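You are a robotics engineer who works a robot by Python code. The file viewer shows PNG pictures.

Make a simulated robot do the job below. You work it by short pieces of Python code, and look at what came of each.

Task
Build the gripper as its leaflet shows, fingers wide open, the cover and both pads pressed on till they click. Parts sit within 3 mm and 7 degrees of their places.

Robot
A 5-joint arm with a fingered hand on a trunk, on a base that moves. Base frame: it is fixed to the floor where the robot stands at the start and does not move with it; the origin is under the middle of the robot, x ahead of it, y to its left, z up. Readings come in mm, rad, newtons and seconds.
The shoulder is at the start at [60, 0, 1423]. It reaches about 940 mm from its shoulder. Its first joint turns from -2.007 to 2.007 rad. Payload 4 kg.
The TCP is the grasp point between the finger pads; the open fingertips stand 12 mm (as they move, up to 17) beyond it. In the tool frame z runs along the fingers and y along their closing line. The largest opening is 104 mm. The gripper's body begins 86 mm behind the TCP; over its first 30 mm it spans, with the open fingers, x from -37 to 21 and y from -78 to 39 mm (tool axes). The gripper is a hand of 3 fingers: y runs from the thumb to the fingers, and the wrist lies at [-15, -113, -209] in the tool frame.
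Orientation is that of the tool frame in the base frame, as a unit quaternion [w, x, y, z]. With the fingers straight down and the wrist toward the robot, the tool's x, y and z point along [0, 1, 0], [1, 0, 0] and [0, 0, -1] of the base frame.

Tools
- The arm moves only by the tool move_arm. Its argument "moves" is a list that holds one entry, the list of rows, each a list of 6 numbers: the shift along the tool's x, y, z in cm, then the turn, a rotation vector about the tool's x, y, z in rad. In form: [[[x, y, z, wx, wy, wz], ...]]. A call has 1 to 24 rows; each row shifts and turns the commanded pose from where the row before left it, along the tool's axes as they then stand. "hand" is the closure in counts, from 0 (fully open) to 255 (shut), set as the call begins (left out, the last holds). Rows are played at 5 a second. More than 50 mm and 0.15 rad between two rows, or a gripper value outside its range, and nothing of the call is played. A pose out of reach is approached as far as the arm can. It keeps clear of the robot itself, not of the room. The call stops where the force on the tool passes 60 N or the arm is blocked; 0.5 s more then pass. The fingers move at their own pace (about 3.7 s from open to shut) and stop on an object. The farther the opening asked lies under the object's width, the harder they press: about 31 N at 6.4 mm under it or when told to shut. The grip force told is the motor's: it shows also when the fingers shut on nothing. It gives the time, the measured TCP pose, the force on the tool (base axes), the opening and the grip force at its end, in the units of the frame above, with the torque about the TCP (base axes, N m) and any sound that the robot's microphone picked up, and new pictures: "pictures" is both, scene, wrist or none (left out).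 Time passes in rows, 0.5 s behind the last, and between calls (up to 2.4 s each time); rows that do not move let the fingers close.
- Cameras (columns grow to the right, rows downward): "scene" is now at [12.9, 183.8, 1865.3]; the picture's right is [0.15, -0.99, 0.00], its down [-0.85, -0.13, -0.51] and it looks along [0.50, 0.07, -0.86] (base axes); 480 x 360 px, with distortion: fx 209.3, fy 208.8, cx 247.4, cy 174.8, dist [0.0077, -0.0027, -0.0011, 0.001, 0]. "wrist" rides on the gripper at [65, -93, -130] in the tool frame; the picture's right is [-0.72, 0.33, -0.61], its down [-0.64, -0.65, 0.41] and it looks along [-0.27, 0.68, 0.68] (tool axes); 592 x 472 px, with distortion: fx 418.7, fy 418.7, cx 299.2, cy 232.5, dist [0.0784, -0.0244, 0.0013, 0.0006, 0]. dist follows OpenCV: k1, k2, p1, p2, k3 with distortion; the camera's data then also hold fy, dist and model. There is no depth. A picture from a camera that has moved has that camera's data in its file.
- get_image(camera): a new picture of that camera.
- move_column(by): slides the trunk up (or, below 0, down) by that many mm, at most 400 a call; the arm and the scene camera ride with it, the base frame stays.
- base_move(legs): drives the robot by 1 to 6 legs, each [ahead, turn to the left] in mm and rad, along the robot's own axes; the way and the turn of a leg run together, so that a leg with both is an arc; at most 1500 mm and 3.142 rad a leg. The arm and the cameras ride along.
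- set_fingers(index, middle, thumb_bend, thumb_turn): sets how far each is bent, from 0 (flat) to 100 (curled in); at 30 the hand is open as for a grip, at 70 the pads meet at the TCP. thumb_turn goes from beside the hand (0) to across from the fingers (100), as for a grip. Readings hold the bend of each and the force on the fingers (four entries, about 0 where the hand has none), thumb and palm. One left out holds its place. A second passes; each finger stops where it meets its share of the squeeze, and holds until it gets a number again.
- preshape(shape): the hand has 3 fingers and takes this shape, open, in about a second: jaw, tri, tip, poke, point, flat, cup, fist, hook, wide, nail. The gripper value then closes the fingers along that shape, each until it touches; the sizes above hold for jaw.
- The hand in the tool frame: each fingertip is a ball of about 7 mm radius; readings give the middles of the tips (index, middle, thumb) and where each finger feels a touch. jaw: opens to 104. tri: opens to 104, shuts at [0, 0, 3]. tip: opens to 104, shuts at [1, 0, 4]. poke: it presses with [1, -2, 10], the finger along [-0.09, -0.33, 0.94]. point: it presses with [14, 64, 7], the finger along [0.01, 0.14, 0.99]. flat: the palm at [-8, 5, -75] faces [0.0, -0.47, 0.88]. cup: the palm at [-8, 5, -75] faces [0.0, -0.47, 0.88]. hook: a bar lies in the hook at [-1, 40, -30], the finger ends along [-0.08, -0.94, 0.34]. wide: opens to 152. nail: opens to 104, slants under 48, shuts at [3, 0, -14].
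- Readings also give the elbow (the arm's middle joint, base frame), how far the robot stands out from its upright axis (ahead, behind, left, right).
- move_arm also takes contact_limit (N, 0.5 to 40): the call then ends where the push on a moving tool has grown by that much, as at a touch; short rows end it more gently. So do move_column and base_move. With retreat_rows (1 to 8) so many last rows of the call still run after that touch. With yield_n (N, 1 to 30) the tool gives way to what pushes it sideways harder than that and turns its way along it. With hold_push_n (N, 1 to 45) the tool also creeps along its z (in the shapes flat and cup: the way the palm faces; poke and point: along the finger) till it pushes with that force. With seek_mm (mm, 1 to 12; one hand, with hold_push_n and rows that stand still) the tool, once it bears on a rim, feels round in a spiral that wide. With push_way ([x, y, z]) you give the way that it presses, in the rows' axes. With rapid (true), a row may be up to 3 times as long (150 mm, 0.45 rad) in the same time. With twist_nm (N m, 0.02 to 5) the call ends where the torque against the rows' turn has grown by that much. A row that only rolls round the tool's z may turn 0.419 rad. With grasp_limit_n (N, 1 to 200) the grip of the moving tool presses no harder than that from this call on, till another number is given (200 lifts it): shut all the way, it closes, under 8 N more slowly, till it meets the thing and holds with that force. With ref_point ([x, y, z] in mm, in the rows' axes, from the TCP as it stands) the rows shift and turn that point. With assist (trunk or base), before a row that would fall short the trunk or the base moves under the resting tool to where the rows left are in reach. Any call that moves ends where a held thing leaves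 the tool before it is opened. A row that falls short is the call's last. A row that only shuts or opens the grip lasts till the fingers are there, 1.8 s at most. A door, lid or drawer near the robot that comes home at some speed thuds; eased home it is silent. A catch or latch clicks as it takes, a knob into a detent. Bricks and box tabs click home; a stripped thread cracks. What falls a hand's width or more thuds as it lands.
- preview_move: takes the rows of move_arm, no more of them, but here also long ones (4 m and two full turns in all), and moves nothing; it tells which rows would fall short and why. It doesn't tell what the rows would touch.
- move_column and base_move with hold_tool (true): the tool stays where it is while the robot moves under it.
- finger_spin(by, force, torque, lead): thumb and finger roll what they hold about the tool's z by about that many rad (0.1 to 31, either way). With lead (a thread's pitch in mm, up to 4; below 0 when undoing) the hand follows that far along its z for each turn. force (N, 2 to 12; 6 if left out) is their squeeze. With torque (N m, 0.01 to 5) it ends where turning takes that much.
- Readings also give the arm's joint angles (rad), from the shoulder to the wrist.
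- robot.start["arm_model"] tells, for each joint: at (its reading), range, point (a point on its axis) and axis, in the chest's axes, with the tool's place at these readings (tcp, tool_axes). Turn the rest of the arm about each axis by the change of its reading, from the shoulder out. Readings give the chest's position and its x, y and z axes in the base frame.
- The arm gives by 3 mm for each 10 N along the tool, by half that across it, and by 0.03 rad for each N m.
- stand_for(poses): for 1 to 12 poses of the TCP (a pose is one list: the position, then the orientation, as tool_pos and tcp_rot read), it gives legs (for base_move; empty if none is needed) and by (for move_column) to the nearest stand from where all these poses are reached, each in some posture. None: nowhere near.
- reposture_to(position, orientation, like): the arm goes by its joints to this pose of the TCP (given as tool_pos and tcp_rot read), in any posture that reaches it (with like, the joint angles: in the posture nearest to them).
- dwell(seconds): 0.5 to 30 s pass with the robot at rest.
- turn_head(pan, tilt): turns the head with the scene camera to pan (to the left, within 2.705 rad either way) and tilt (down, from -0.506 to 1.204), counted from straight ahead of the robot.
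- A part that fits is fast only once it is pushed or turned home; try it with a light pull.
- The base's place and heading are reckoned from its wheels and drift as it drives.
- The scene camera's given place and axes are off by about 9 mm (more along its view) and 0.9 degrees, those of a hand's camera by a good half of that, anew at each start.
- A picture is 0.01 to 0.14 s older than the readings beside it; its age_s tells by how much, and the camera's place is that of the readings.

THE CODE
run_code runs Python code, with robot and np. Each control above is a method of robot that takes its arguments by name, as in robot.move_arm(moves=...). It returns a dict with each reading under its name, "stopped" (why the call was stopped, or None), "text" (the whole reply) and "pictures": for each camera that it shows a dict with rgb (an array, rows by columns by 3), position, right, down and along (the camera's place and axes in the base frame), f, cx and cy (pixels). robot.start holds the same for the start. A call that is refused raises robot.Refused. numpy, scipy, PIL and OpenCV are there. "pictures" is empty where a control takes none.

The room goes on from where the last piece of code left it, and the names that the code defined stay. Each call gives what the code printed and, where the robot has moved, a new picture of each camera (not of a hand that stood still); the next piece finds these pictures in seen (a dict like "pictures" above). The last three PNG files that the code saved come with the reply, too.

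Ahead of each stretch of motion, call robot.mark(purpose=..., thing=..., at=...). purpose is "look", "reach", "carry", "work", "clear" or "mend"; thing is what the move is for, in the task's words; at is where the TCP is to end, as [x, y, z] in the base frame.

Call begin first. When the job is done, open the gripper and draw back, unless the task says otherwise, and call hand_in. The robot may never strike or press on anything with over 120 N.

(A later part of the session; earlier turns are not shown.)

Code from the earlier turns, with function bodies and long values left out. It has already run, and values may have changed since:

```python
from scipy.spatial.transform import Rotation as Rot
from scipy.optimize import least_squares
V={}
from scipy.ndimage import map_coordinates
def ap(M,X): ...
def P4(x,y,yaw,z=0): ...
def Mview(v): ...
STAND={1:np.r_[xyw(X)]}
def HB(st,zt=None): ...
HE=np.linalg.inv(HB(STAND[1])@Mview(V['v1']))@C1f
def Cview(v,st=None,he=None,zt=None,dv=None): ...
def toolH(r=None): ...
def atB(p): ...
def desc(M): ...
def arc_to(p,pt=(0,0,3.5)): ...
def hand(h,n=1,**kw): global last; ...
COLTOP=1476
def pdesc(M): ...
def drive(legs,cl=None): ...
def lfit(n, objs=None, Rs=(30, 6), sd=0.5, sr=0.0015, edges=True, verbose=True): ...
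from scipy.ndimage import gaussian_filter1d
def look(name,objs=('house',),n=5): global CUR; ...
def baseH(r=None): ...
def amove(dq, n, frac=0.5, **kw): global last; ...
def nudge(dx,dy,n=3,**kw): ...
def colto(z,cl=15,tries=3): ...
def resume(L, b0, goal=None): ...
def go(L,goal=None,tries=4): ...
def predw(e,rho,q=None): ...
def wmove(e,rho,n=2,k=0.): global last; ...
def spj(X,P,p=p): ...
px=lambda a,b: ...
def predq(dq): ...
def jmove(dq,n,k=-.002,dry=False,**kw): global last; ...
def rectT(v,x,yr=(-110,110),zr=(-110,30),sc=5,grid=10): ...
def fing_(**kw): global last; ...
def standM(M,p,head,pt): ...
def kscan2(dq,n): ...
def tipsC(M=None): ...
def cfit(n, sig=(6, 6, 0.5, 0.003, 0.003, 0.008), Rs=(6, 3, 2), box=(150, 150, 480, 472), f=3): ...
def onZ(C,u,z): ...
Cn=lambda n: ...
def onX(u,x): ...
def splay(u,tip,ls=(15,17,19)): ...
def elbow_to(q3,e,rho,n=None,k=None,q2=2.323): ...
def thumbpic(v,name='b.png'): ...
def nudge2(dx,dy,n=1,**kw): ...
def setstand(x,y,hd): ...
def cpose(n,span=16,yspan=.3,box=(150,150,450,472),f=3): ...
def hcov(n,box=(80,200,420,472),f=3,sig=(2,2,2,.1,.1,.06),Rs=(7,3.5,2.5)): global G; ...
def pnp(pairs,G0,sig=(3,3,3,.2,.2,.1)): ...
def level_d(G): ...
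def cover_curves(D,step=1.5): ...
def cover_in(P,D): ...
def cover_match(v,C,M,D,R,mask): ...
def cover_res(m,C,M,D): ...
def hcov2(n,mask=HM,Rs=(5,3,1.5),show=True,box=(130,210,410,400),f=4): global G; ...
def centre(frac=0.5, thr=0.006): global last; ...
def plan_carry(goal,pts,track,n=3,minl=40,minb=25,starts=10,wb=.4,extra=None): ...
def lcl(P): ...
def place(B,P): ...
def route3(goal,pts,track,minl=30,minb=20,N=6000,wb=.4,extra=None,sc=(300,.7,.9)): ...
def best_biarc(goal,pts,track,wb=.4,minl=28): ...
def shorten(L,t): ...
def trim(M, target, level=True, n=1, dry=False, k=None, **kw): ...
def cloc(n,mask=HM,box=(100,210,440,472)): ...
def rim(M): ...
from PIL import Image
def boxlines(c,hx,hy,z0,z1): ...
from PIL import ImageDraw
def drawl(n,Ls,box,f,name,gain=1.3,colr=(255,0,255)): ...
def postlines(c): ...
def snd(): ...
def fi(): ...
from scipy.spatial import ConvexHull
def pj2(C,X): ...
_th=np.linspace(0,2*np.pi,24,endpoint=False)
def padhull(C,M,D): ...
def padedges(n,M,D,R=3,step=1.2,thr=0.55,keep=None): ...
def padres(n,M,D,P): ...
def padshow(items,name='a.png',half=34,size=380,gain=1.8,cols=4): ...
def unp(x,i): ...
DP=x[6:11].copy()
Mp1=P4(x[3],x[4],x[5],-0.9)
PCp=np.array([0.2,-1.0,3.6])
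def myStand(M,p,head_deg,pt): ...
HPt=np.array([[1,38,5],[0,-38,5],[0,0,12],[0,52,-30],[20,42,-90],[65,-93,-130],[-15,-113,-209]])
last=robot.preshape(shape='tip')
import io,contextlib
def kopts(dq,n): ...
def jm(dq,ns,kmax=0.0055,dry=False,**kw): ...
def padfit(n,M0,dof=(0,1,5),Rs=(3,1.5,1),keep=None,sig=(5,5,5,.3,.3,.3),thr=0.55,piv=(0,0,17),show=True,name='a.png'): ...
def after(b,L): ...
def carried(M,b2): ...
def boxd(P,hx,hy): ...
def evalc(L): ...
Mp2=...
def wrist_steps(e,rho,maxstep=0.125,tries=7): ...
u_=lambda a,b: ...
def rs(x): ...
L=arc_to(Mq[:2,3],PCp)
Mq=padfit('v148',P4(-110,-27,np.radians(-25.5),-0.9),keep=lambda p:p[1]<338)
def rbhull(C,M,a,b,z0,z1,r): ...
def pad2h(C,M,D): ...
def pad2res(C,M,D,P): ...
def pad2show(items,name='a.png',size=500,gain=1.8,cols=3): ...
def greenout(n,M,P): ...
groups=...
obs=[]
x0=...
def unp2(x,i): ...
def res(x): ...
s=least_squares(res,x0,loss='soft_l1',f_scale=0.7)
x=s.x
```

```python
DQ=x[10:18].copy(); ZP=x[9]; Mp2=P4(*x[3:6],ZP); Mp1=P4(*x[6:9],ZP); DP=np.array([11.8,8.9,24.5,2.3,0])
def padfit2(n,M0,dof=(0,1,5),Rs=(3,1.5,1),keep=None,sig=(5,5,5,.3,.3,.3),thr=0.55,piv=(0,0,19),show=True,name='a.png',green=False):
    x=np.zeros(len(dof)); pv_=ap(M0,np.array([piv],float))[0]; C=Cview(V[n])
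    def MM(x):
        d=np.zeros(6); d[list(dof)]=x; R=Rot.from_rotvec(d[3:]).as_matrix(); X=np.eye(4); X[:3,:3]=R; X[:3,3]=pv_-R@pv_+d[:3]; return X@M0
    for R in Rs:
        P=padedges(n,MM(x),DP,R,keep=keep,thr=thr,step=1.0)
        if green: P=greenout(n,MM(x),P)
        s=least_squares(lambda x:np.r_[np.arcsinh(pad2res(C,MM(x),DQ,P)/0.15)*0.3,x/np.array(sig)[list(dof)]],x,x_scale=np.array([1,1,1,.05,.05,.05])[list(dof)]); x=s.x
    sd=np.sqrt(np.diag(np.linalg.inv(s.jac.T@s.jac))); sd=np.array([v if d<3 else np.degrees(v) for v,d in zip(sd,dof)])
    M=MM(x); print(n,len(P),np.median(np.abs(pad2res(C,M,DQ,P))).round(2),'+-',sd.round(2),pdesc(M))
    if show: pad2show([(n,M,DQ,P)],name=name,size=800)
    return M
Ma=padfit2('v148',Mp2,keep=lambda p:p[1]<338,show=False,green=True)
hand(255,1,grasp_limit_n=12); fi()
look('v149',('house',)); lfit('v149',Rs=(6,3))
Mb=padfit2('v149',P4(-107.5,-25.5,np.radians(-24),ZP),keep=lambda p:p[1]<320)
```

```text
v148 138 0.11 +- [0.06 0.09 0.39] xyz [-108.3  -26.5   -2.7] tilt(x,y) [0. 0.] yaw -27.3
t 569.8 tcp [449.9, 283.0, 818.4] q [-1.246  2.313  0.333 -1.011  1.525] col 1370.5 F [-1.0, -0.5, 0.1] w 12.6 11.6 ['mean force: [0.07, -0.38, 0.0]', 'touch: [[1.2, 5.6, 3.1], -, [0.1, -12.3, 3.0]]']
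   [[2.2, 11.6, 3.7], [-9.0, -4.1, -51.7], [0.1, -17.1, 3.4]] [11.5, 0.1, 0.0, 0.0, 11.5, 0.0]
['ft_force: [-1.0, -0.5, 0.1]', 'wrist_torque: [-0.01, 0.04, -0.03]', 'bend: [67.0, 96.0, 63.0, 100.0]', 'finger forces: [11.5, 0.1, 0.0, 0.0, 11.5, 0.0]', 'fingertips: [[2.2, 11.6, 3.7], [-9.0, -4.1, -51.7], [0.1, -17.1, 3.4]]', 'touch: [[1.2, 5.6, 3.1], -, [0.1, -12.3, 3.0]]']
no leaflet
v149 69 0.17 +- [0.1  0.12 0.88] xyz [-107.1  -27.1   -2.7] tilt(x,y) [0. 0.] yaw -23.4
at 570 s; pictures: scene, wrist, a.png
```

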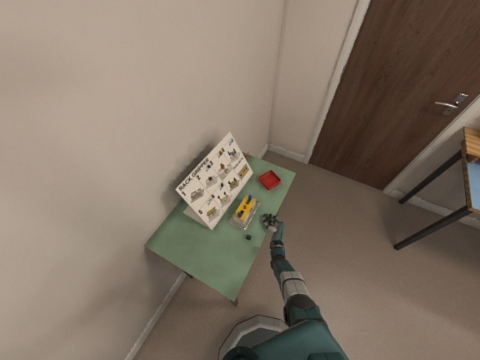

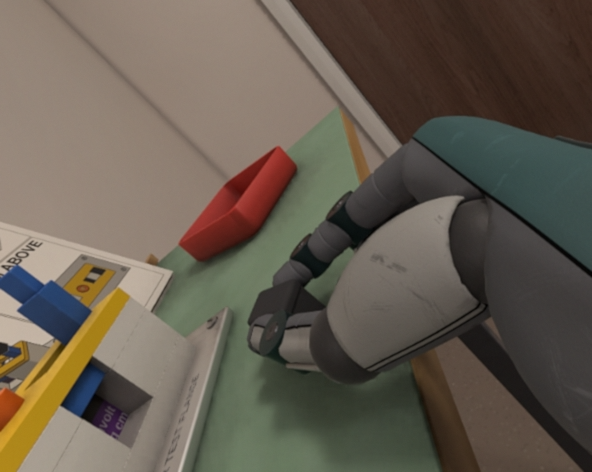

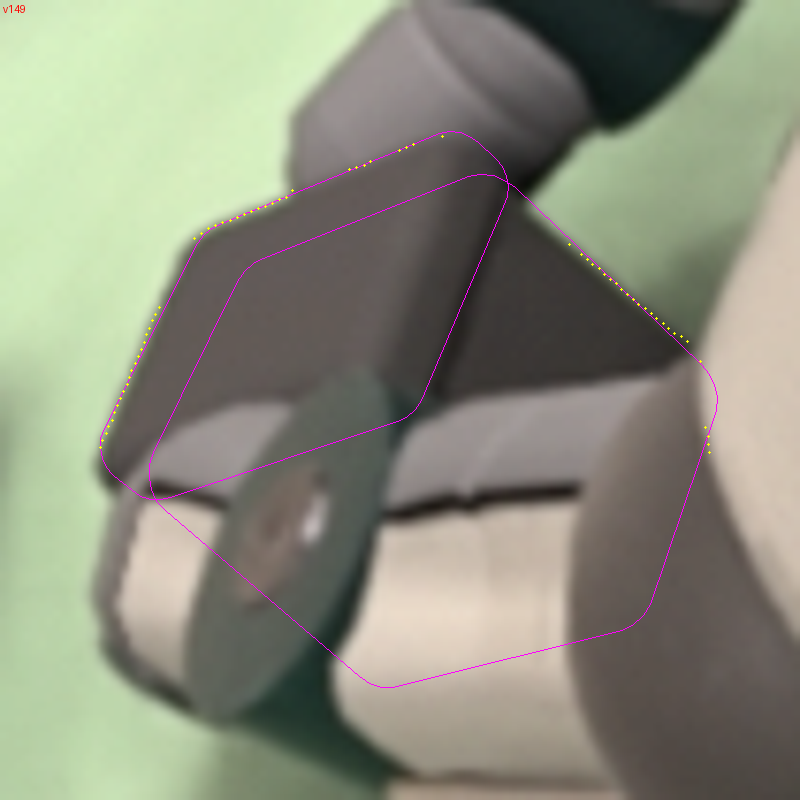

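```python
def padedges(n,M,D,R=3,step=1.2,thr=0.75,keep=None):
    v=V[n]; C=Cview(v); U,E=padhull(C,M,D)
    g=v['w']['rgb'].astype(float); g=g.max(2)*0.5+g.mean(2)*0.5
    Uc=np.vstack([U,U[:1]]); s=np.r_[0,np.cumsum(np.linalg.norm(np.diff(Uc,axis=0),axis=1))]
    ss=np.arange(0,s[-1],step); P=np.c_[np.interp(ss,s,Uc[:,0]),np.interp(ss,s,Uc[:,1])]
    N=E[np.argmax(P@E[:,:2].T+E[:,2],1),:2]
    t=np.arange(-R-2.5,R+2.51,0.25); out=[]
    for p,nn in zip(P,N):
        if keep is not None and not keep(p): continue
        Q=p+np.outer(t,nn)
        if Q.min()<1 or Q[:,0].max()>590 or Q[:,1].max()>470: continue
        pr=map_coordinates(g,[Q[:,1],Q[:,0]],order=1); d=np.gradient(gaussian_filter1d(pr,2))
        i=10+np.argmax(d[10:-10]); lo=pr[i-10:i-5].mean(); hi=pr[i+6:i+11].mean()
        if lo>110 or lo>0.85*hi or i in(10,len(t)-11): continue
        den=d[i-1]-2*d[i]+d[i+1]; o=0.5*(d[i-1]-d[i+1])/den if den<0 else 0
        out.append(p+nn*(t[i]+0.25*o))
    return np.array(out).reshape(-1,2)
V['v149']['dv']=V['v148']['dv'].copy()
print(np.round(Cview(V['v149'])[:3,3]-Cview(V['v148'])[:3,3],2))
kp=lambda p:(p[1]<306) or (p[0]<256 and p[1]<320)
Mb=padfit2('v149',Mb,keep=kp,show=False)
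Mc=padfit2('v149',Mb,dof=(0,1,2,3,4,5),keep=kp,sig=(2,2,0.15,.05,.05,.05))
def toolV(n):
    v=V[n]; return HB(STAND[v['st']])@Mview(v)
for M in (Ma,Mb,Mc): print(np.round(ap(np.linalg.inv(toolV('v149'))@M,np.array([[0,0,19.5],[0,0,1]])),2).tolist())
print(desc(toolV('v149')),desc(toolH()))
```

```text
[-0.26  0.01  0.15]
v149 81 0.15 +- [0.1  0.1  0.79] xyz [-106.9  -27.3   -2.7] tilt(x,y) [0. 0.] yaw -23.3
v149 98 0.07 +- [0.18 0.33 0.14 0.53 0.52 0.74] xyz [-106.9  -28.2   -2.6] tilt(x,y) [1.1 3.6] yaw -22.6
[[0.64, 0.33, 3.97], [-17.8, 0.37, 5.43]]
[[0.77, 0.47, 5.58], [-17.67, 0.52, 7.04]]
[[0.8, -0.01, 5.75], [-17.59, 1.25, 7.34]]
xyz [-111.9  -24.6   16.5] head -23.4 e 4.5 rho -0.1 xyz [-111.9  -24.6   16.5] head -23.4 e 4.5 rho -0.1
at 570 s; pictures: a.png
```

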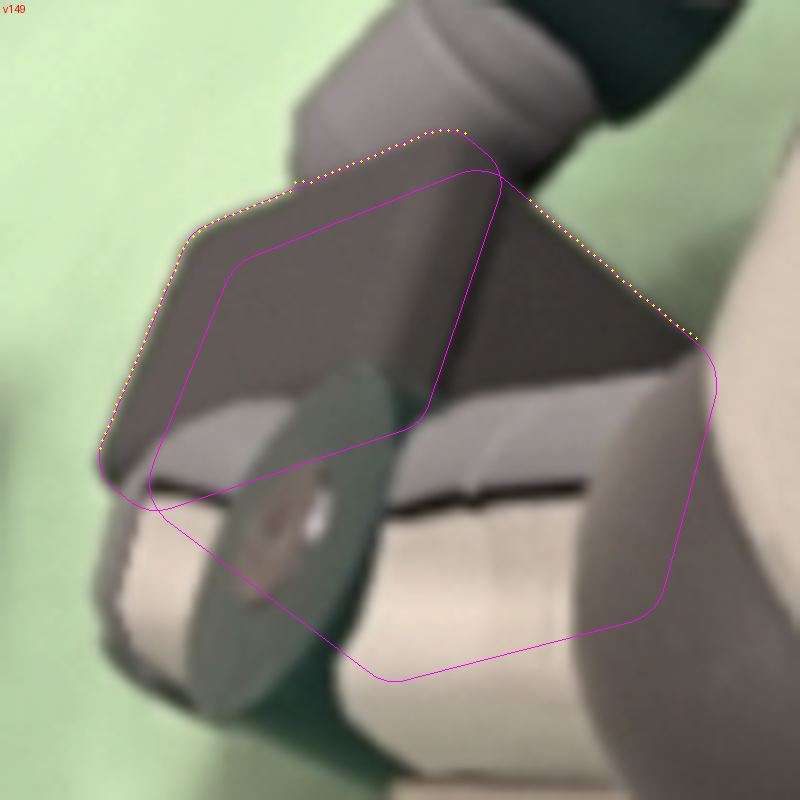

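```python
kp=lambda p:(p[1]<306) or (p[0]<256 and p[1]<322)
Md=padfit2('v149',Mc,dof=(0,1,2,3,4,5),keep=kp,sig=(5,5,5,.1,.1,.1),show=False)
Me=padfit2('v148',Ma,dof=(0,1,2,3,4,5),keep=lambda p:p[1]<338,sig=(5,5,5,.1,.1,.1),show=False,green=True)
Mf=padfit2('v148',Ma,dof=(0,1,2,3,4,5),keep=kp,sig=(5,5,5,.1,.1,.1),show=False)
for M in (Md,Me,Mf): print(np.round(ap(np.linalg.inv(toolV('v149'))@M,np.array([[0,0,19.5],[0,0,1]])),2).tolist())
def ball(n,c,r=7):
    C=Cview(V[n]); d=c-C[:3,3]; d/=np.linalg.norm(d); e1=np.cross(d,[0,0,1.]); e1/=np.linalg.norm(e1); e2=np.cross(d,e1); t=np.linspace(0,2*np.pi,40)
    return c+r*(np.outer(np.cos(t),e1)+np.outer(np.sin(t),e2))
print(np.round(np.linalg.inv(toolV('v149'))@Cview(V['v149']),3)); print(np.round(HE,3) if np.ndim(HE) else HE)
for n,nm in (('v148','a.png'),('v149','b.png')):
    tp=ap(toolV(n),np.array(V[n]['r']['fingertips']))
    drawl(n,[ball(n,tp[0]),ball(n,tp[2])],(220,220,370,400),5,nm,1.5)
```

```text
v149 98 0.06 +- [0.52 1.02 0.47 0.54 0.57 0.87] xyz [-107.4  -27.4   -2.3] tilt(x,y) [1.5 3.7] yaw -23.1
v148 139 0.06 +- [0.36 0.67 0.32 0.5  0.35 0.77] xyz [-107.8  -27.6   -3.2] tilt(x,y) [ 0.3 -0.1] yaw -26.5
v148 115 0.05 +- [0.41 0.78 0.37 0.51 0.36 0.78] xyz [-107.9  -27.3   -3.1] tilt(x,y) [ 0.2 -0.1] yaw -26.4
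[[1.12, -0.62, 5.05], [-17.27, 0.72, 6.53]]
[[0.24, 1.07, 5.01], [-18.2, 1.14, 6.39]]
[[0.34, 0.9, 4.8], [-18.11, 0.93, 6.17]]
[[  -0.715   -0.64    -0.28    64.066]
 [   0.322   -0.658    0.681  -97.929]
 [  -0.62     0.397    0.677 -133.477]
 [   0.       0.       0.       1.   ]]
[[  -0.715   -0.64    -0.281   63.632]
 [   0.322   -0.658    0.681  -97.918]
 [  -0.62     0.396    0.677 -133.386]
 [   0.       0.       0.       1.   ]]
at 570 s; pictures: a.png, b.png
```

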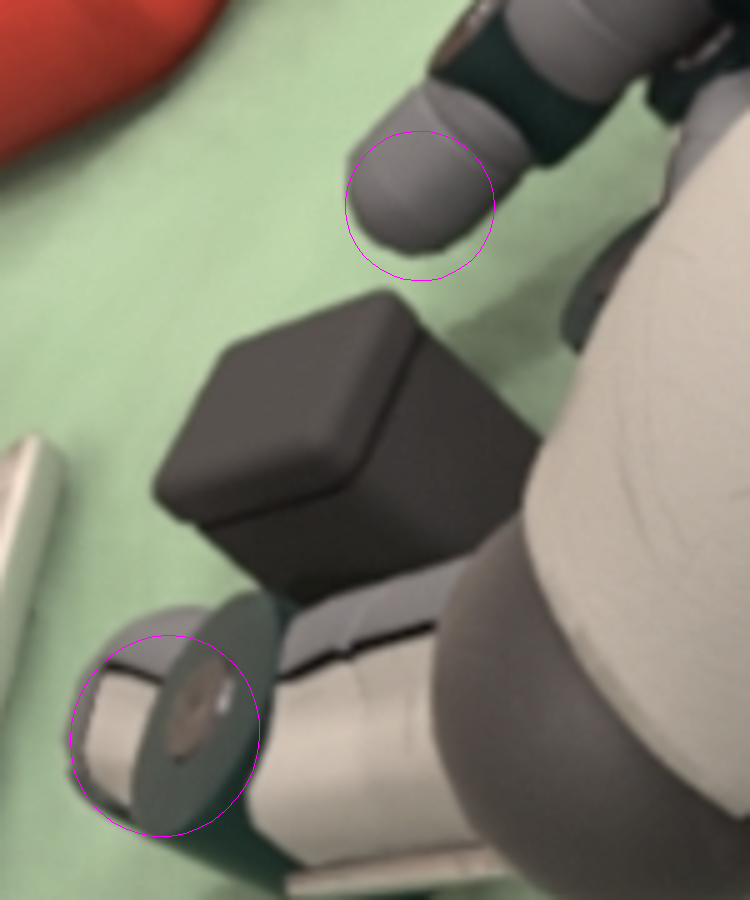

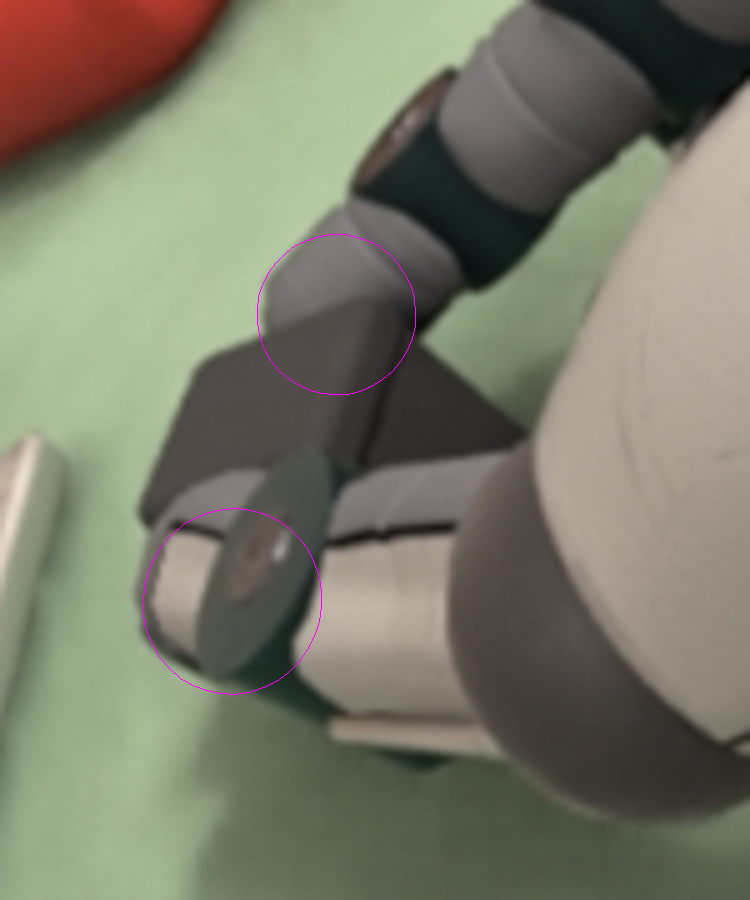

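```python
GC=np.linalg.inv(Cview(V['v149']))@Md
G=np.linalg.inv(toolV('v149'))@Md
robot.mark(purpose="carry", thing="pad", at=list(map(float,atB([-5,-55,104]))))
colto(COLTOP,6)
print(pdesc(toolH()@G)); fi()
PB=ap(G,np.array([[0,0,1.]]))[0]
print(arc_to((0,-55.2),PB))
look('v150',('house',)); lfit('v150',Rs=(10,4))
M=padfit2('v150',Cview(V['v150'])@GC,dof=(0,1,2,3,4,5),keep=kp,sig=(3,3,3,.1,.1,.1))
print(np.round(ap(HE@np.linalg.inv(Cview(V['v150']))@M,np.array([[0,0,19.5],[0,0,1]])),2).tolist(), np.round(ap(HE@GC,np.array([[0,0,19.5],[0,0,1]])),2).tolist())
```

```text
q2 2.313 win (np.float64(0.0), np.float64(0.008))
t 576.7 tcp [448.4, 283.0, 920.6] q [-1.246  2.311  0.333 -1.009  1.525] col 1473.8 F [0.2, 0.8, -0.8] w 12.3 11.9 ['touch: [[2.2, 6.9, 3.5], -, [0.7, -10.9, 3.2]]', "stopped: the arm was blocked (arm near the robot's body); the commanded pose is now the measured one"]
q2 2.311 win (np.float64(0.0), np.float64(0.008))
t 577.6 tcp [450.1, 283.7, 923.8] q [-1.246  2.3    0.358 -1.021  1.525] col 1474.9 F [-0.1, -0.7, 0.6] w 12.3 12.0 ['touch: [[2.6, 7.0, 3.3], -, [1.1, -10.3, 2.9]]']
xyz [-106.9  -27.3  102.1] tilt(x,y) [1.6 3.6] yaw -23.1
['ft_force: [-0.1, -0.7, 0.6]', 'wrist_torque: [0.02, 0.0, 0.03]', 'bend: [67.0, 100.0, 63.0, 100.0]', 'finger forces: [11.4, 0.0, 0.0, 0.0, 11.5, 0.1]', 'fingertips: [[2.2, 11.6, 3.7], [-8.6, -3.6, -57.9], [1.4, -17.1, 3.5]]', 'touch: [[2.6, 7.0, 3.3], -, [1.1, -10.3, 2.9]]']
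arc [267.619   0.458] final head 2.871797278241418
[array([267.619,   0.458])]
v150 leaf 50 0.03 [('house', 34, 0.61)] dv [ 0.5 -0.  -0. ] xyz [-112.4  -24.3  121.3] head -23.3 e 4.6 rho -0.2 shift [-1.1  0.3  1.1]
v150 97 0.06 +- [0.48 0.95 0.43 0.55 0.57 0.94] xyz [-107.5  -26.5  102.4] tilt(x,y) [0.5 1.5] yaw -23.1
[[0.98, -0.43, 5.27], [-17.44, 0.15, 6.81]] [[0.57, -0.62, 5.1], [-17.83, 0.72, 6.56]]
at 578 s; pictures: scene, wrist, a.png
```

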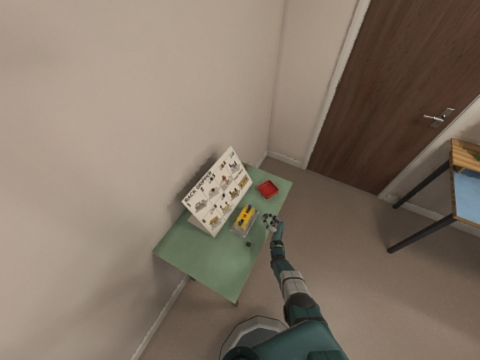

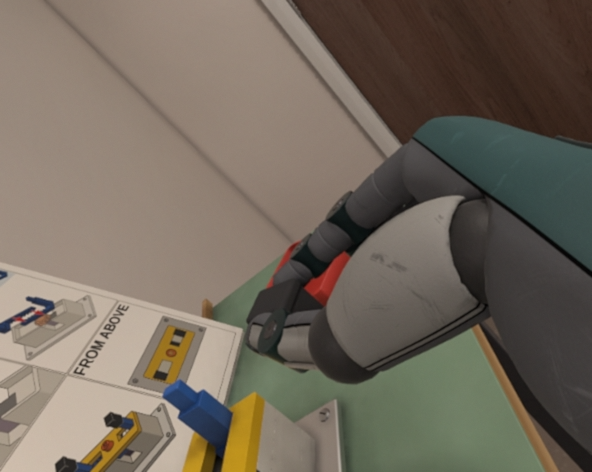

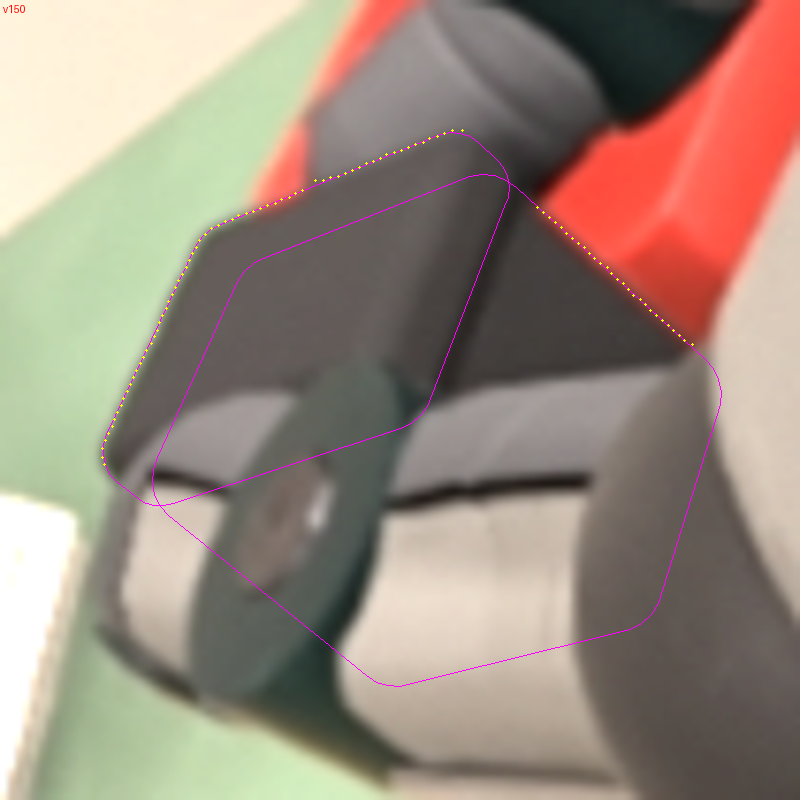

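```python
GC=np.linalg.inv(Cview(V['v150']))@M; G=HE@GC
def pegh(C,M,D):
    a,b,r,A,B,R_,hp=D
    return rbhull(C,M,a,b,-hp-1,0,r),rbhull(C,M,A,B,-45,-hp,R_)
def pegres(C,M,D,P): return np.minimum(*[(P@E[:,:2].T+E[:,2]).max(1) for U,E in pegh(C,M,D)])
def pegedges(n,M,D,R=2,zmin=-36):
    v=V[n]; C=Cview(v); im=v['w']['rgb'].astype(float); g=im[...,0]*0.6+im[...,1]*0.4; out=[]; hs=pegh(C,M,D)
    u0=pj2(C,ap(M,np.array([[0,0,zmin],[0,0,0.]]))); ax=u0[1]-u0[0]; ax/=np.linalg.norm(ax)
    t=np.arange(-R-2.5,R+2.51,0.25)
    for j,(U,E) in enumerate(hs):
        Uc=np.vstack([U,U[:1]]); s=np.r_[0,np.cumsum(np.linalg.norm(np.diff(Uc,axis=0),axis=1))]
        ss=np.arange(0,s[-1],1.); P=np.c_[np.interp(ss,s,Uc[:,0]),np.interp(ss,s,Uc[:,1])]; Eo=hs[1-j][1]
        P=P[((P@Eo[:,:2].T+Eo[:,2]).max(1)>1.5)&((P-u0[0])@ax>0)]
        N=E[np.argmax(P@E[:,:2].T+E[:,2],1),:2]
        for p,nn in zip(P,N):
            Q=p+np.outer(t,nn)
            if Q.min()<2 or Q[:,0].max()>589 or Q[:,1].max()>469: continue
            pr=map_coordinates(g,[Q[:,1],Q[:,0]],order=1); d=np.gradient(gaussian_filter1d(pr,2))
            i=10+np.argmax(d[10:-10]); lo=pr[i-10:i-5].mean(); hi=pr[i+6:i+11].mean()
            if hi<lo+35 or i in(10,len(t)-11): continue
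            ci=im[int(round(Q[i-10,1])),int(round(Q[i-10,0]))]
            if ci[2]<ci[0]*1.25: continue
            den=d[i-1]-2*d[i]+d[i+1]; o=0.5*(d[i-1]-d[i+1])/den if den<0 else 0
            out.append(p+nn*(t[i]+0.25*o))
    return np.array(out).reshape(-1,2)
def pegshow(items,name='a.png',size=400,gain=1.3,cols=4):
    ims=[]
    for n,M,D,P in items:
        C=Cview(V[n]); hs=pegh(C,M,D); U=np.vstack([h[0] for h in hs]); c=(U.min(0)+U.max(0))/2; hf=(U.max(0)-U.min(0)).max()*0.6
        box=(int(c[0]-hf),int(c[1]-hf),int(c[0]-hf)+int(2*hf),int(c[1]-hf)+int(2*hf)); f=size/int(2*hf)
        im=Image.fromarray(np.clip(V[n]['w']['rgb'].astype(float)*gain,0,255).astype(np.uint8)).crop(box).resize((size,size),Image.BICUBIC); d=ImageDraw.Draw(im)
        tr=lambda u:((u[0]+.5-box[0])*f,(u[1]+.5-box[1])*f)
        for U,E in hs: d.line([tr(u) for u in np.vstack([U,U[:1]])],fill=(255,0,255))
        for p in P: x,y=tr(p); d.ellipse([x-1,y-1,x+1,y+1],fill=(0,255,0))
        d.text((3,3),n,fill=(255,0,0)); ims.append(im)
    cols=min(cols,len(ims)); W=Image.new('RGB',(cols*size,((len(ims)+cols-1)//cols)*size))
    for i,im in enumerate(ims): W.paste(im,((i%cols)*size,(i//cols)*size))
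    W.save(name)
ob=[(0,'v143'),(0,'v144'),(0,'v146'),(0,'v147'),(0,'v148'),(0,'v150'),(1,'v143'),(1,'v144'),(1,'v137'),(1,'v138')]
x=np.r_[0,-55.2,101.3,0,0,0, 0,55.2,101.3,0,0,0, 6.15,3.18,0.6,8.73,5.73,0.6,15.8,np.zeros(2*len(ob))]
def unp3(x,i):
    j,n=ob[i]; C=Cview(V[n]); M=np.eye(4); M[:3,:3]=Rot.from_rotvec(x[6*j+3:6*j+6]).as_matrix(); M[:3,3]=x[6*j:6*j+3]+C[:3,:2]@x[19+2*i:21+2*i]; return C,M,x[12:19]
for R in (3,1.5):
    Es=[pegedges(ob[i][1],*unp3(x,i)[1:],R) for i in range(len(ob))]
    s=least_squares(lambda x:np.concatenate([pegres(*unp3(x,i),Es[i])/0.5 for i in range(len(ob))]+[np.repeat(x[19:]/0.3/3,9)]),x,loss='soft_l1',f_scale=0.7); x=s.x
    print(np.round(x[:12].reshape(2,6)*[1,1,1,57.3,57.3,57.3],2),x[12:19].round(2),np.median(np.abs(s.fun))*0.5)
print([(o[1],np.round(x[19+2*i:21+2*i],1).tolist()) for i,o in enumerate(ob)])
xpeg=x.copy(); DG=x[12:19].copy()
pegshow([(ob[i][1],*unp3(x,i)[1:],Es[i]) for i in (0,2,3,4,5,6,8,9)])
```

```text
[[ -2.51 -56.37 102.67   0.12  -3.08  -0.48]
 [  0.16  54.69 101.81  -0.27   0.22   0.29]] [ 6.17  3.26  0.49  8.67  5.71 -0.   15.91] 0.05533871650969729
[[ -3.02 -56.49 102.97   0.11  -2.84  -0.14]
 [  0.01  54.55 101.95  -0.21   0.19  -0.23]] [ 6.32  3.31  0.93  7.85  4.78 -0.49 16.89] 0.05845202681142376
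[('v143', [-0.1, 0.0]), ('v144', [-0.1, 0.0]), ('v146', [0.0, -0.0]), ('v147', [-0.2, -0.1]), ('v148', [0.1, 0.2]), ('v150', [-0.0, -0.2]), ('v143', [0.0, 0.1]), ('v144', [0.1, 0.1]), ('v137', [-0.0, -0.0]), ('v138', [-0.1, -0.2])]
at 578 s; pictures: a.png
```

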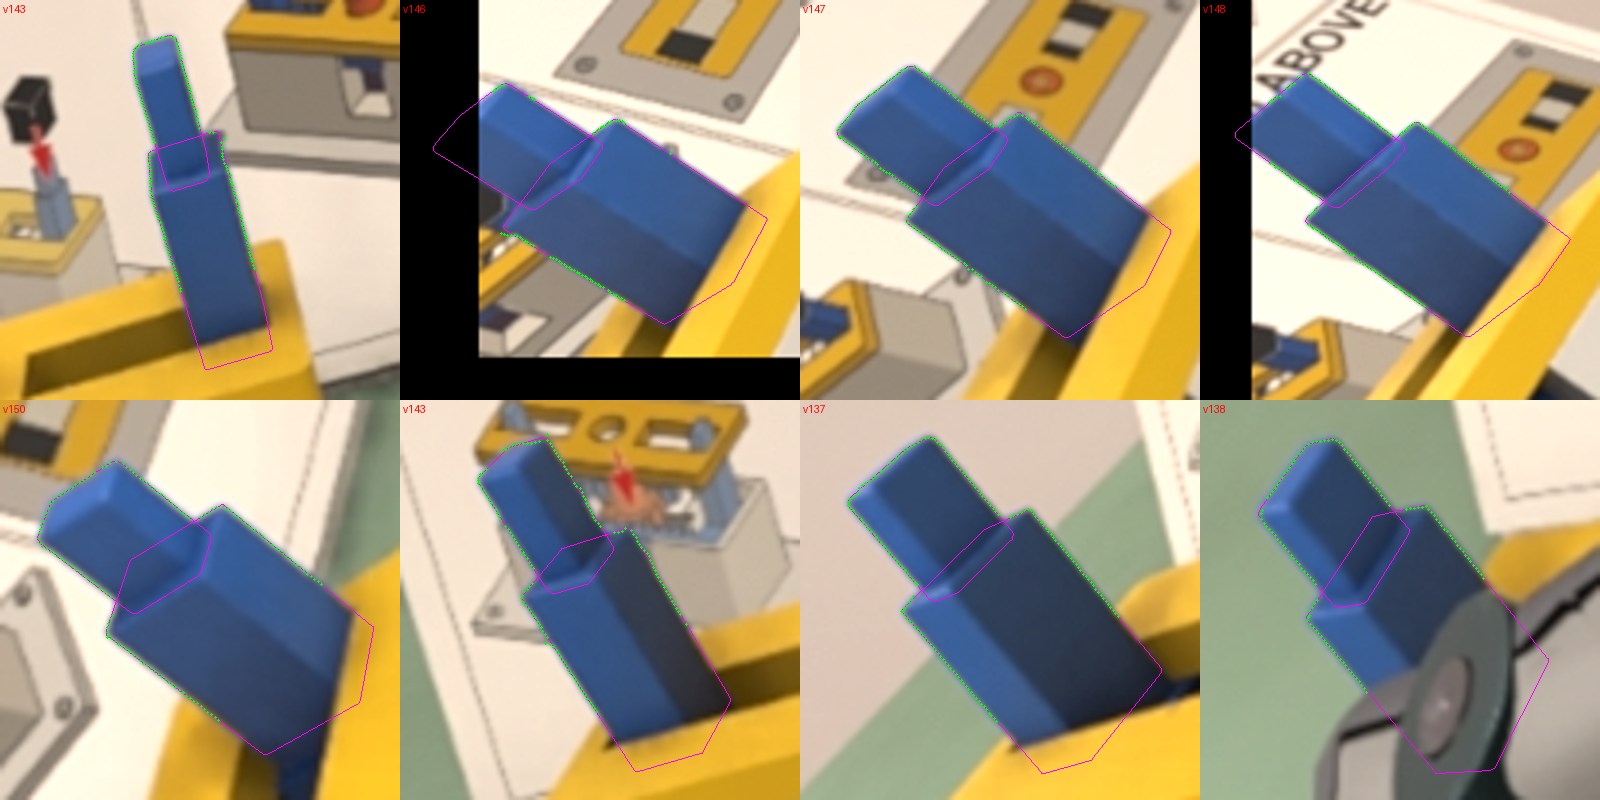

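```python
DG=np.array([6.25,3.28,0.7,8.8,5.8,0.3,15.9])
PEG=np.array([-2.8,-56.4,102.8])
d45=predw(3.1,-0.5)[1]; dq=[0,0,0,d45[0],d45[1]]
jm(dq,(1,))
print(pdesc(toolH()@G))
def partStand(G,xy,yaw,pt=(0,0,1.)):
    b=baseH(); L=np.linalg.inv(P4(*b))@toolH()@G
    th=np.radians(yaw)-np.arctan2(L[1,0],L[0,0]); q=(L@np.r_[pt,1])[:2]; c,s=np.cos(th),np.sin(th)
    return np.array([xy[0]-(c*q[0]-s*q[1]),xy[1]-(s*q[0]+c*q[1]),th])
g=partStand(G,PEG,0); print(g)
L=best_biarc(g,HPt,(0,0,0))
PB=ap(G,np.array([[0,0,1.]]))[0]; print(arc_to(PEG[:2],PB))
```

```text
1 ......ooooooOooooooo.....
choice (0.0002, 1, 0.0)
t 578.0 tcp [451.0, 283.4, 924.9] q [-1.246  2.309  0.34  -1.021  1.532] col 1474.9 F [0.3, -0.5, 0.3] w 12.3 11.7 ['touch: [[2.1, 6.6, 3.9], -, [1.2, -12.2, 3.9]]']
xyz [-112.4  -24.7  123. ] head -23.3 e 4.0 rho -0.2
xyz [-107.3  -27.   104.1] tilt(x,y) [-0.1  1.8] yaw -23.2
[-538.047  372.362   -1.896]
[[29.322, 0.142], [203.563, 0.263]] leaf 133 via [-48.   3. 123.] base 52
arc [266.802   0.453] final head 2.6116855888916954
[array([266.802,   0.453])]
at 578 s; pictures: scene, wrist
```

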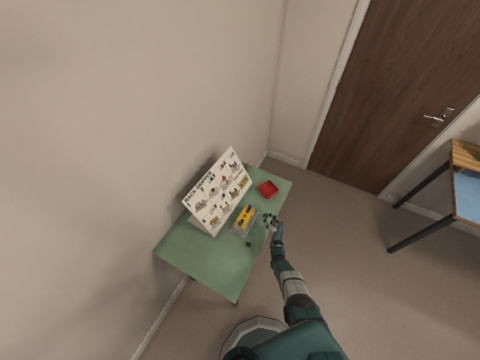

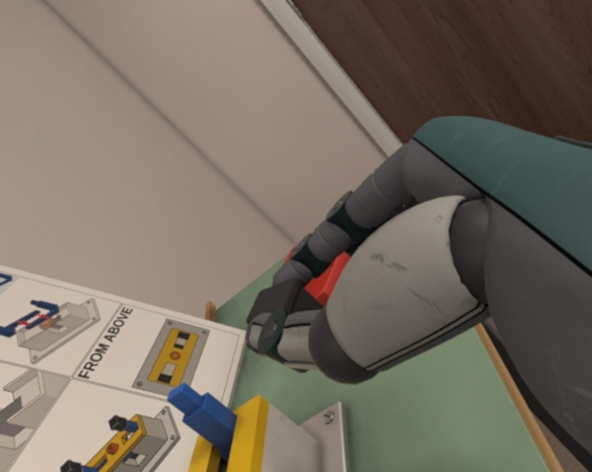

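```python
L=np.array(L).tolist(); L[1]=[L[1][0]*0.66,L[1][1]*0.66]
go(L,after(baseH(),L))
def padloc(n,Rs=(20,5),show=True):
    global G,GC
    look(n,('house',)); lfit(n,Rs=Rs)
    M=padfit2(n,Cview(V[n])@GC,dof=(0,1,2,3,4,5),keep=kp,sig=(.7,.7,.7,.03,.03,.03),show=show)
    GC=np.linalg.inv(Cview(V[n]))@M; G=np.linalg.inv(toolH())@M
    print('bottom',np.round(ap(M,np.array([[0,0,1.2]]))[0],2),'in hand',np.round(ap(HE@GC,np.array([[0,0,19.5],[0,0,1]])),2).tolist())
    return M
def pegloc(n,M0,name='b.png',dof=(0,1),zmin=-36,sig=(1,1,1,.03,.03,.03)):
    C=Cview(V[n]); x=np.zeros(2)
    def MM(x):
        M=M0.copy(); M[:3,3]+=C[:3,:2]@x; return M
    for R in (3,1.5):
        P=pegedges(n,MM(x),DG,R,zmin)
        x=least_squares(lambda x:np.r_[pegres(C,MM(x),DG,P)/0.5,x/2],x,loss='soft_l1',f_scale=0.7).x
    print('peg',len(P),'offset H',np.round(C[:3,:2]@x,2)); pegshow([(n,MM(x),DG,P)],name=name,size=600); return MM(x)
MPG=np.eye(4); MPG[:3,:3]=Rot.from_rotvec([0,np.radians(-2.95),0]).as_matrix(); MPG[:3,3]=PEG
M=padloc('v151'); pegloc('v151',MPG)
g=partStand(G,PEG,0); print(g,baseH()); PB=ap(G,np.array([[0,0,1.]]))[0]; print(arc_to(PEG[:2],PB)); best_biarc(g,HPt,(0,0,0))
```

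```text
q2 2.309 win (np.float64(-0.002), np.float64(0.008))
t 579.9 tcp [460.0, 295.3, 925.1] q [-1.246  2.313  0.332 -1.018  1.534] col 1474.7 F [-0.1, -0.4, -0.3] w 12.1 12.1 ['touch: [[1.7, 6.4, 3.9], -, [0.6, -10.4, 3.3]]', "stopped in leg 1: the robot was blocked (arm near the robot's body); the commanded pose is now the measured one"]
  base want [-513.068  436.884   -1.985] odom [-436.173  571.2     -2.268] xyz [-98.6 -20.9 123. ] head -21.5 e 3.9 rho -0.3
vx leaf 66 0.03 [] dv [ 0.4 -0.  -0. ] xyz [-97.  -18.9 123.4] head -21.4 e 3.9 rho -0.3 shift [1.5 1.9 1.5]
resume [[21.502, 0.11], [135.199, 0.172]] [ 52. 158.]
q2 2.313 win (np.float64(-0.004), np.float64(0.004))
t 582.4 tcp [530.1, 312.1, 925.7] q [-1.246  2.316  0.326 -1.016  1.534] col 1475.1 F [0.2, -0.5, 0.0] w 11.6 11.8 ['touch: [[1.1, 7.1, 4.5], -, [1.6, -10.6, 3.3]]']
  base want [-513.092  436.9     -1.985] odom [-511.087  438.682   -1.994] xyz [-25.8 -40.  123.6] head -5.8 e 3.8 rho -0.2
v151 leaf 83 0.03 [('house', 45, 0.51)] dv [-0.1  0.   0. ] xyz [-25.5 -37.9 123.5] head -5.4 e 3.9 rho -0.3 shift [0.2 2.1 7.5]
v151 89 0.08 +- [0.41 0.42 0.24 0.54 0.48 0.86] xyz [-20.4 -37.7 104.2] tilt(x,y) [ 0.1 -1. ] yaw -4.8
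bottom [-20.36 -37.74 105.41] in hand [[0.6, -0.37, 5.16], [-17.86, -0.59, 6.36]]
peg 0 offset H [0. 0. 0.]
[-534.99   375.305   -1.902] [-514.452  437.101   -1.986]
arc [74.383  0.098] final head 0.2633212190435908
[array([74.383,  0.098])]
[[54.987, 0.176], [10.214, -0.092]] leaf 100 via [ 32.   3. 124.] base 70
at 582 s; pictures: scene, wrist, a.png, b.png
```

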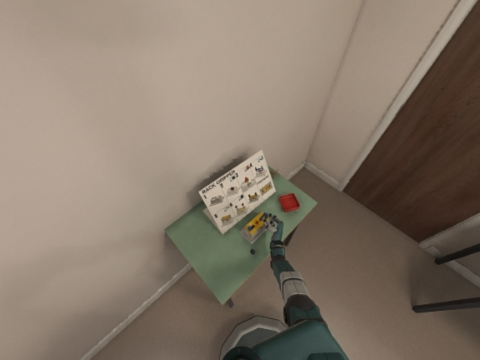

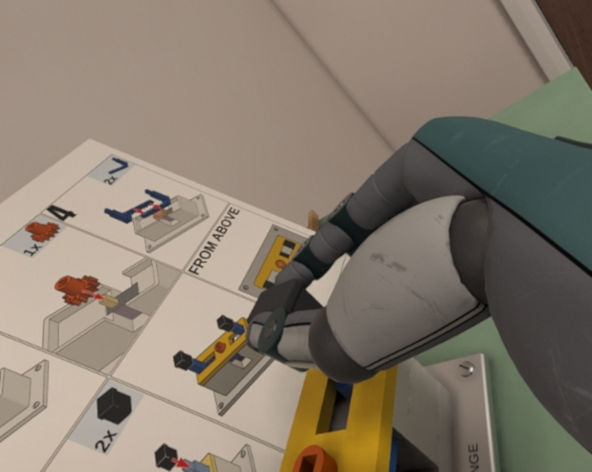

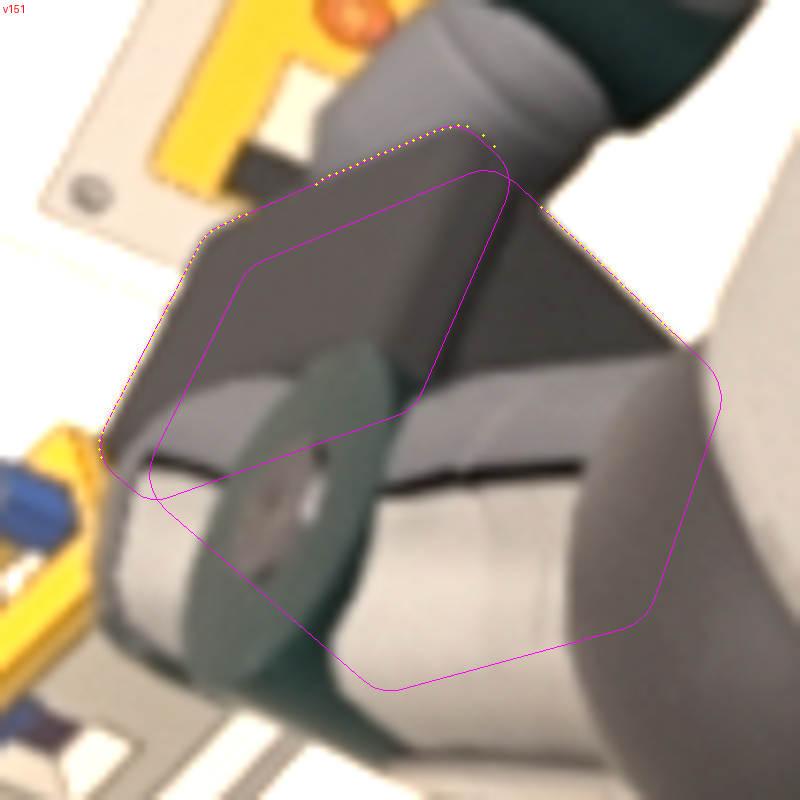

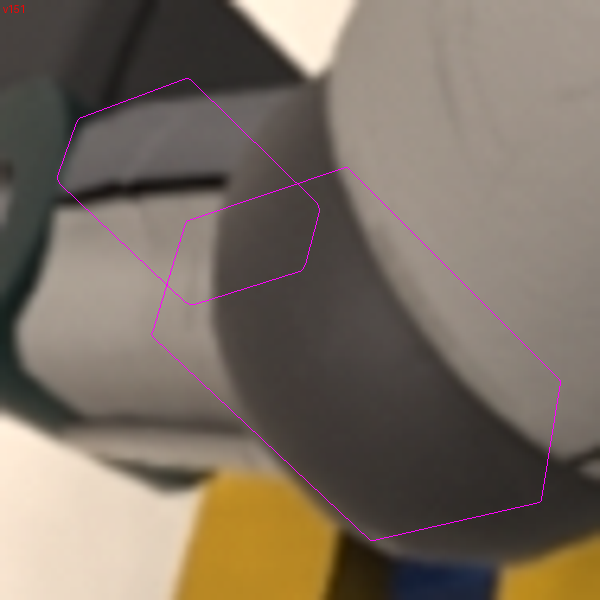

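```python
L=arc_to(PEG[:2],PB)
drive([list(L[0])],3)
M=padloc('v152',Rs=(12,4))
PB=ap(G,np.array([[0,0,1.2]]))[0]; print(arc_to(PEG[:2],PB))
```

```text
arc [74.383  0.098] final head 0.2633212190435908
q2 2.316 win (np.float64(-0.008), np.float64(0.004))
t 584.5 tcp [554.8, 301.6, 923.6] q [-1.246  2.316  0.325 -1.014  1.534] col 1474.7 F [0.1, -0.6, 0.3] w 11.8 11.5 ['touch: [[0.7, 6.0, 4.1], -, [0.2, -10.8, 2.3]]']
  base want [-541.084  367.682   -1.888] odom [-542.612  366.501   -1.889] xyz [ -9.6 -58.7 123. ] head 0.2 e 3.8 rho -0.3
v152 leaf 67 0.04 [('house', 26, 0.6)] dv [-0.  0.  0.] xyz [ -8.2 -57.5 123. ] head 0.3 e 3.9 rho -0.3 shift [1.4 1.2 2.4]
v152 99 0.07 +- [0.48 0.39 0.26 0.51 0.47 0.73] xyz [ -3.2 -57.7 103.4] tilt(x,y) [0.  1.2] yaw 1.5
bottom [ -3.16 -57.72 104.63] in hand [[0.31, -0.14, 5.03], [-18.14, 0.35, 6.26]]
arc [-1.555 -0.   ] final head 0.3273056496251232
[array([-1.555, -0.   ])]
at 584 s; pictures: scene, wrist, a.png
```

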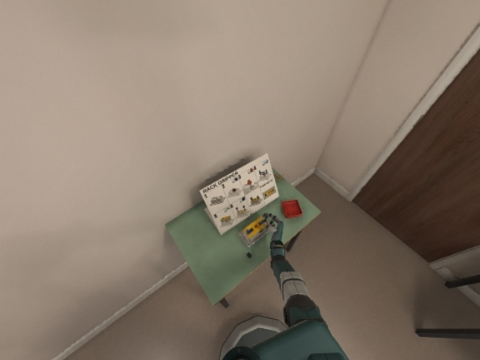

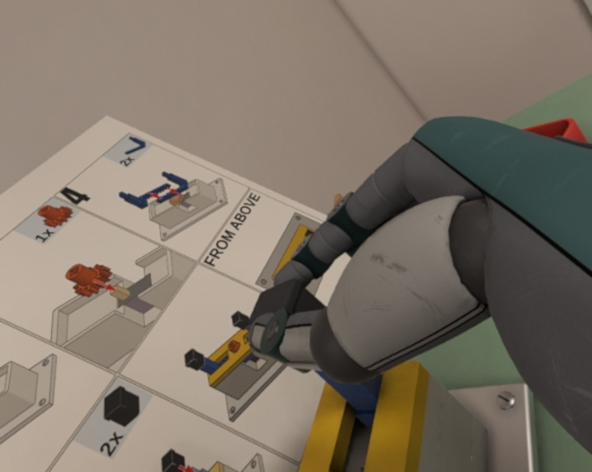

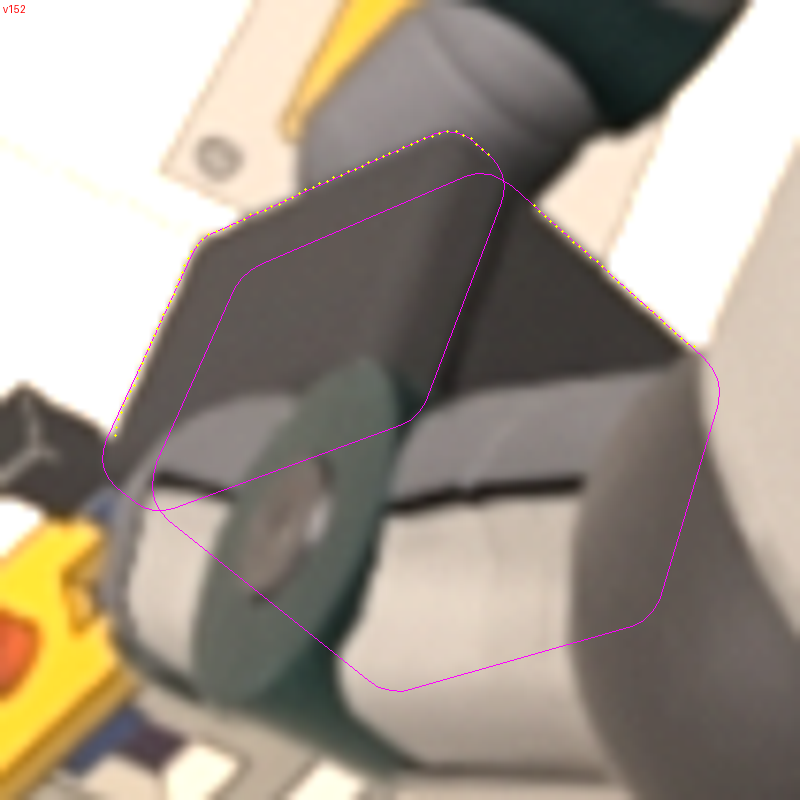

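```python
drive([[0,0.002]])
M=padloc('v153',Rs=(6,3),show=False)
drawl('v153',[ap(MPG,l) for l in boxlines((0,0),8.8,5.8,-42,-15.9)+boxlines((0,0),6.2,3.25,-15.9,0)]+[ap(M,l) for l in boxlines((0,0),6.7,3.75,1.2,1.3)],(240,270,440,450),5,'a.png',1.6)
```

```text
q2 2.316 win (np.float64(0.004), np.float64(0.004))
t 585.1 tcp [554.6, 304.8, 923.3] q [-1.246  2.316  0.325 -1.014  1.534] col 1474.9 F [-1.2, 0.7, 0.1] w 11.8 11.7 ['touch: [[1.3, 6.9, 4.2], -, [0.3, -10.8, 3.4]]']
  base want [-542.236  366.416   -1.885] odom [-540.639  368.276   -1.885] xyz [ -6.  -55.2 123.4] head 0.4 e 3.9 rho -0.3
v153 leaf 27 0.05 [('house', 27, 0.19)] dv [-0.3  0.   0. ] xyz [ -7.3 -55.7 123.2] head 0.5 e 3.9 rho -0.3 shift [-1.3 -0.5  0.6]
v153 96 0.07 +- [0.47 0.39 0.26 0.52 0.47 0.74] xyz [ -2.1 -56.1 103.6] tilt(x,y) [-0.1  1.5] yaw 1.8
bottom [ -2.1  -56.09 104.79] in hand [[0.25, -0.07, 5.14], [-18.2, 0.5, 6.41]]
at 585 s; pictures: scene, wrist, a.png
```

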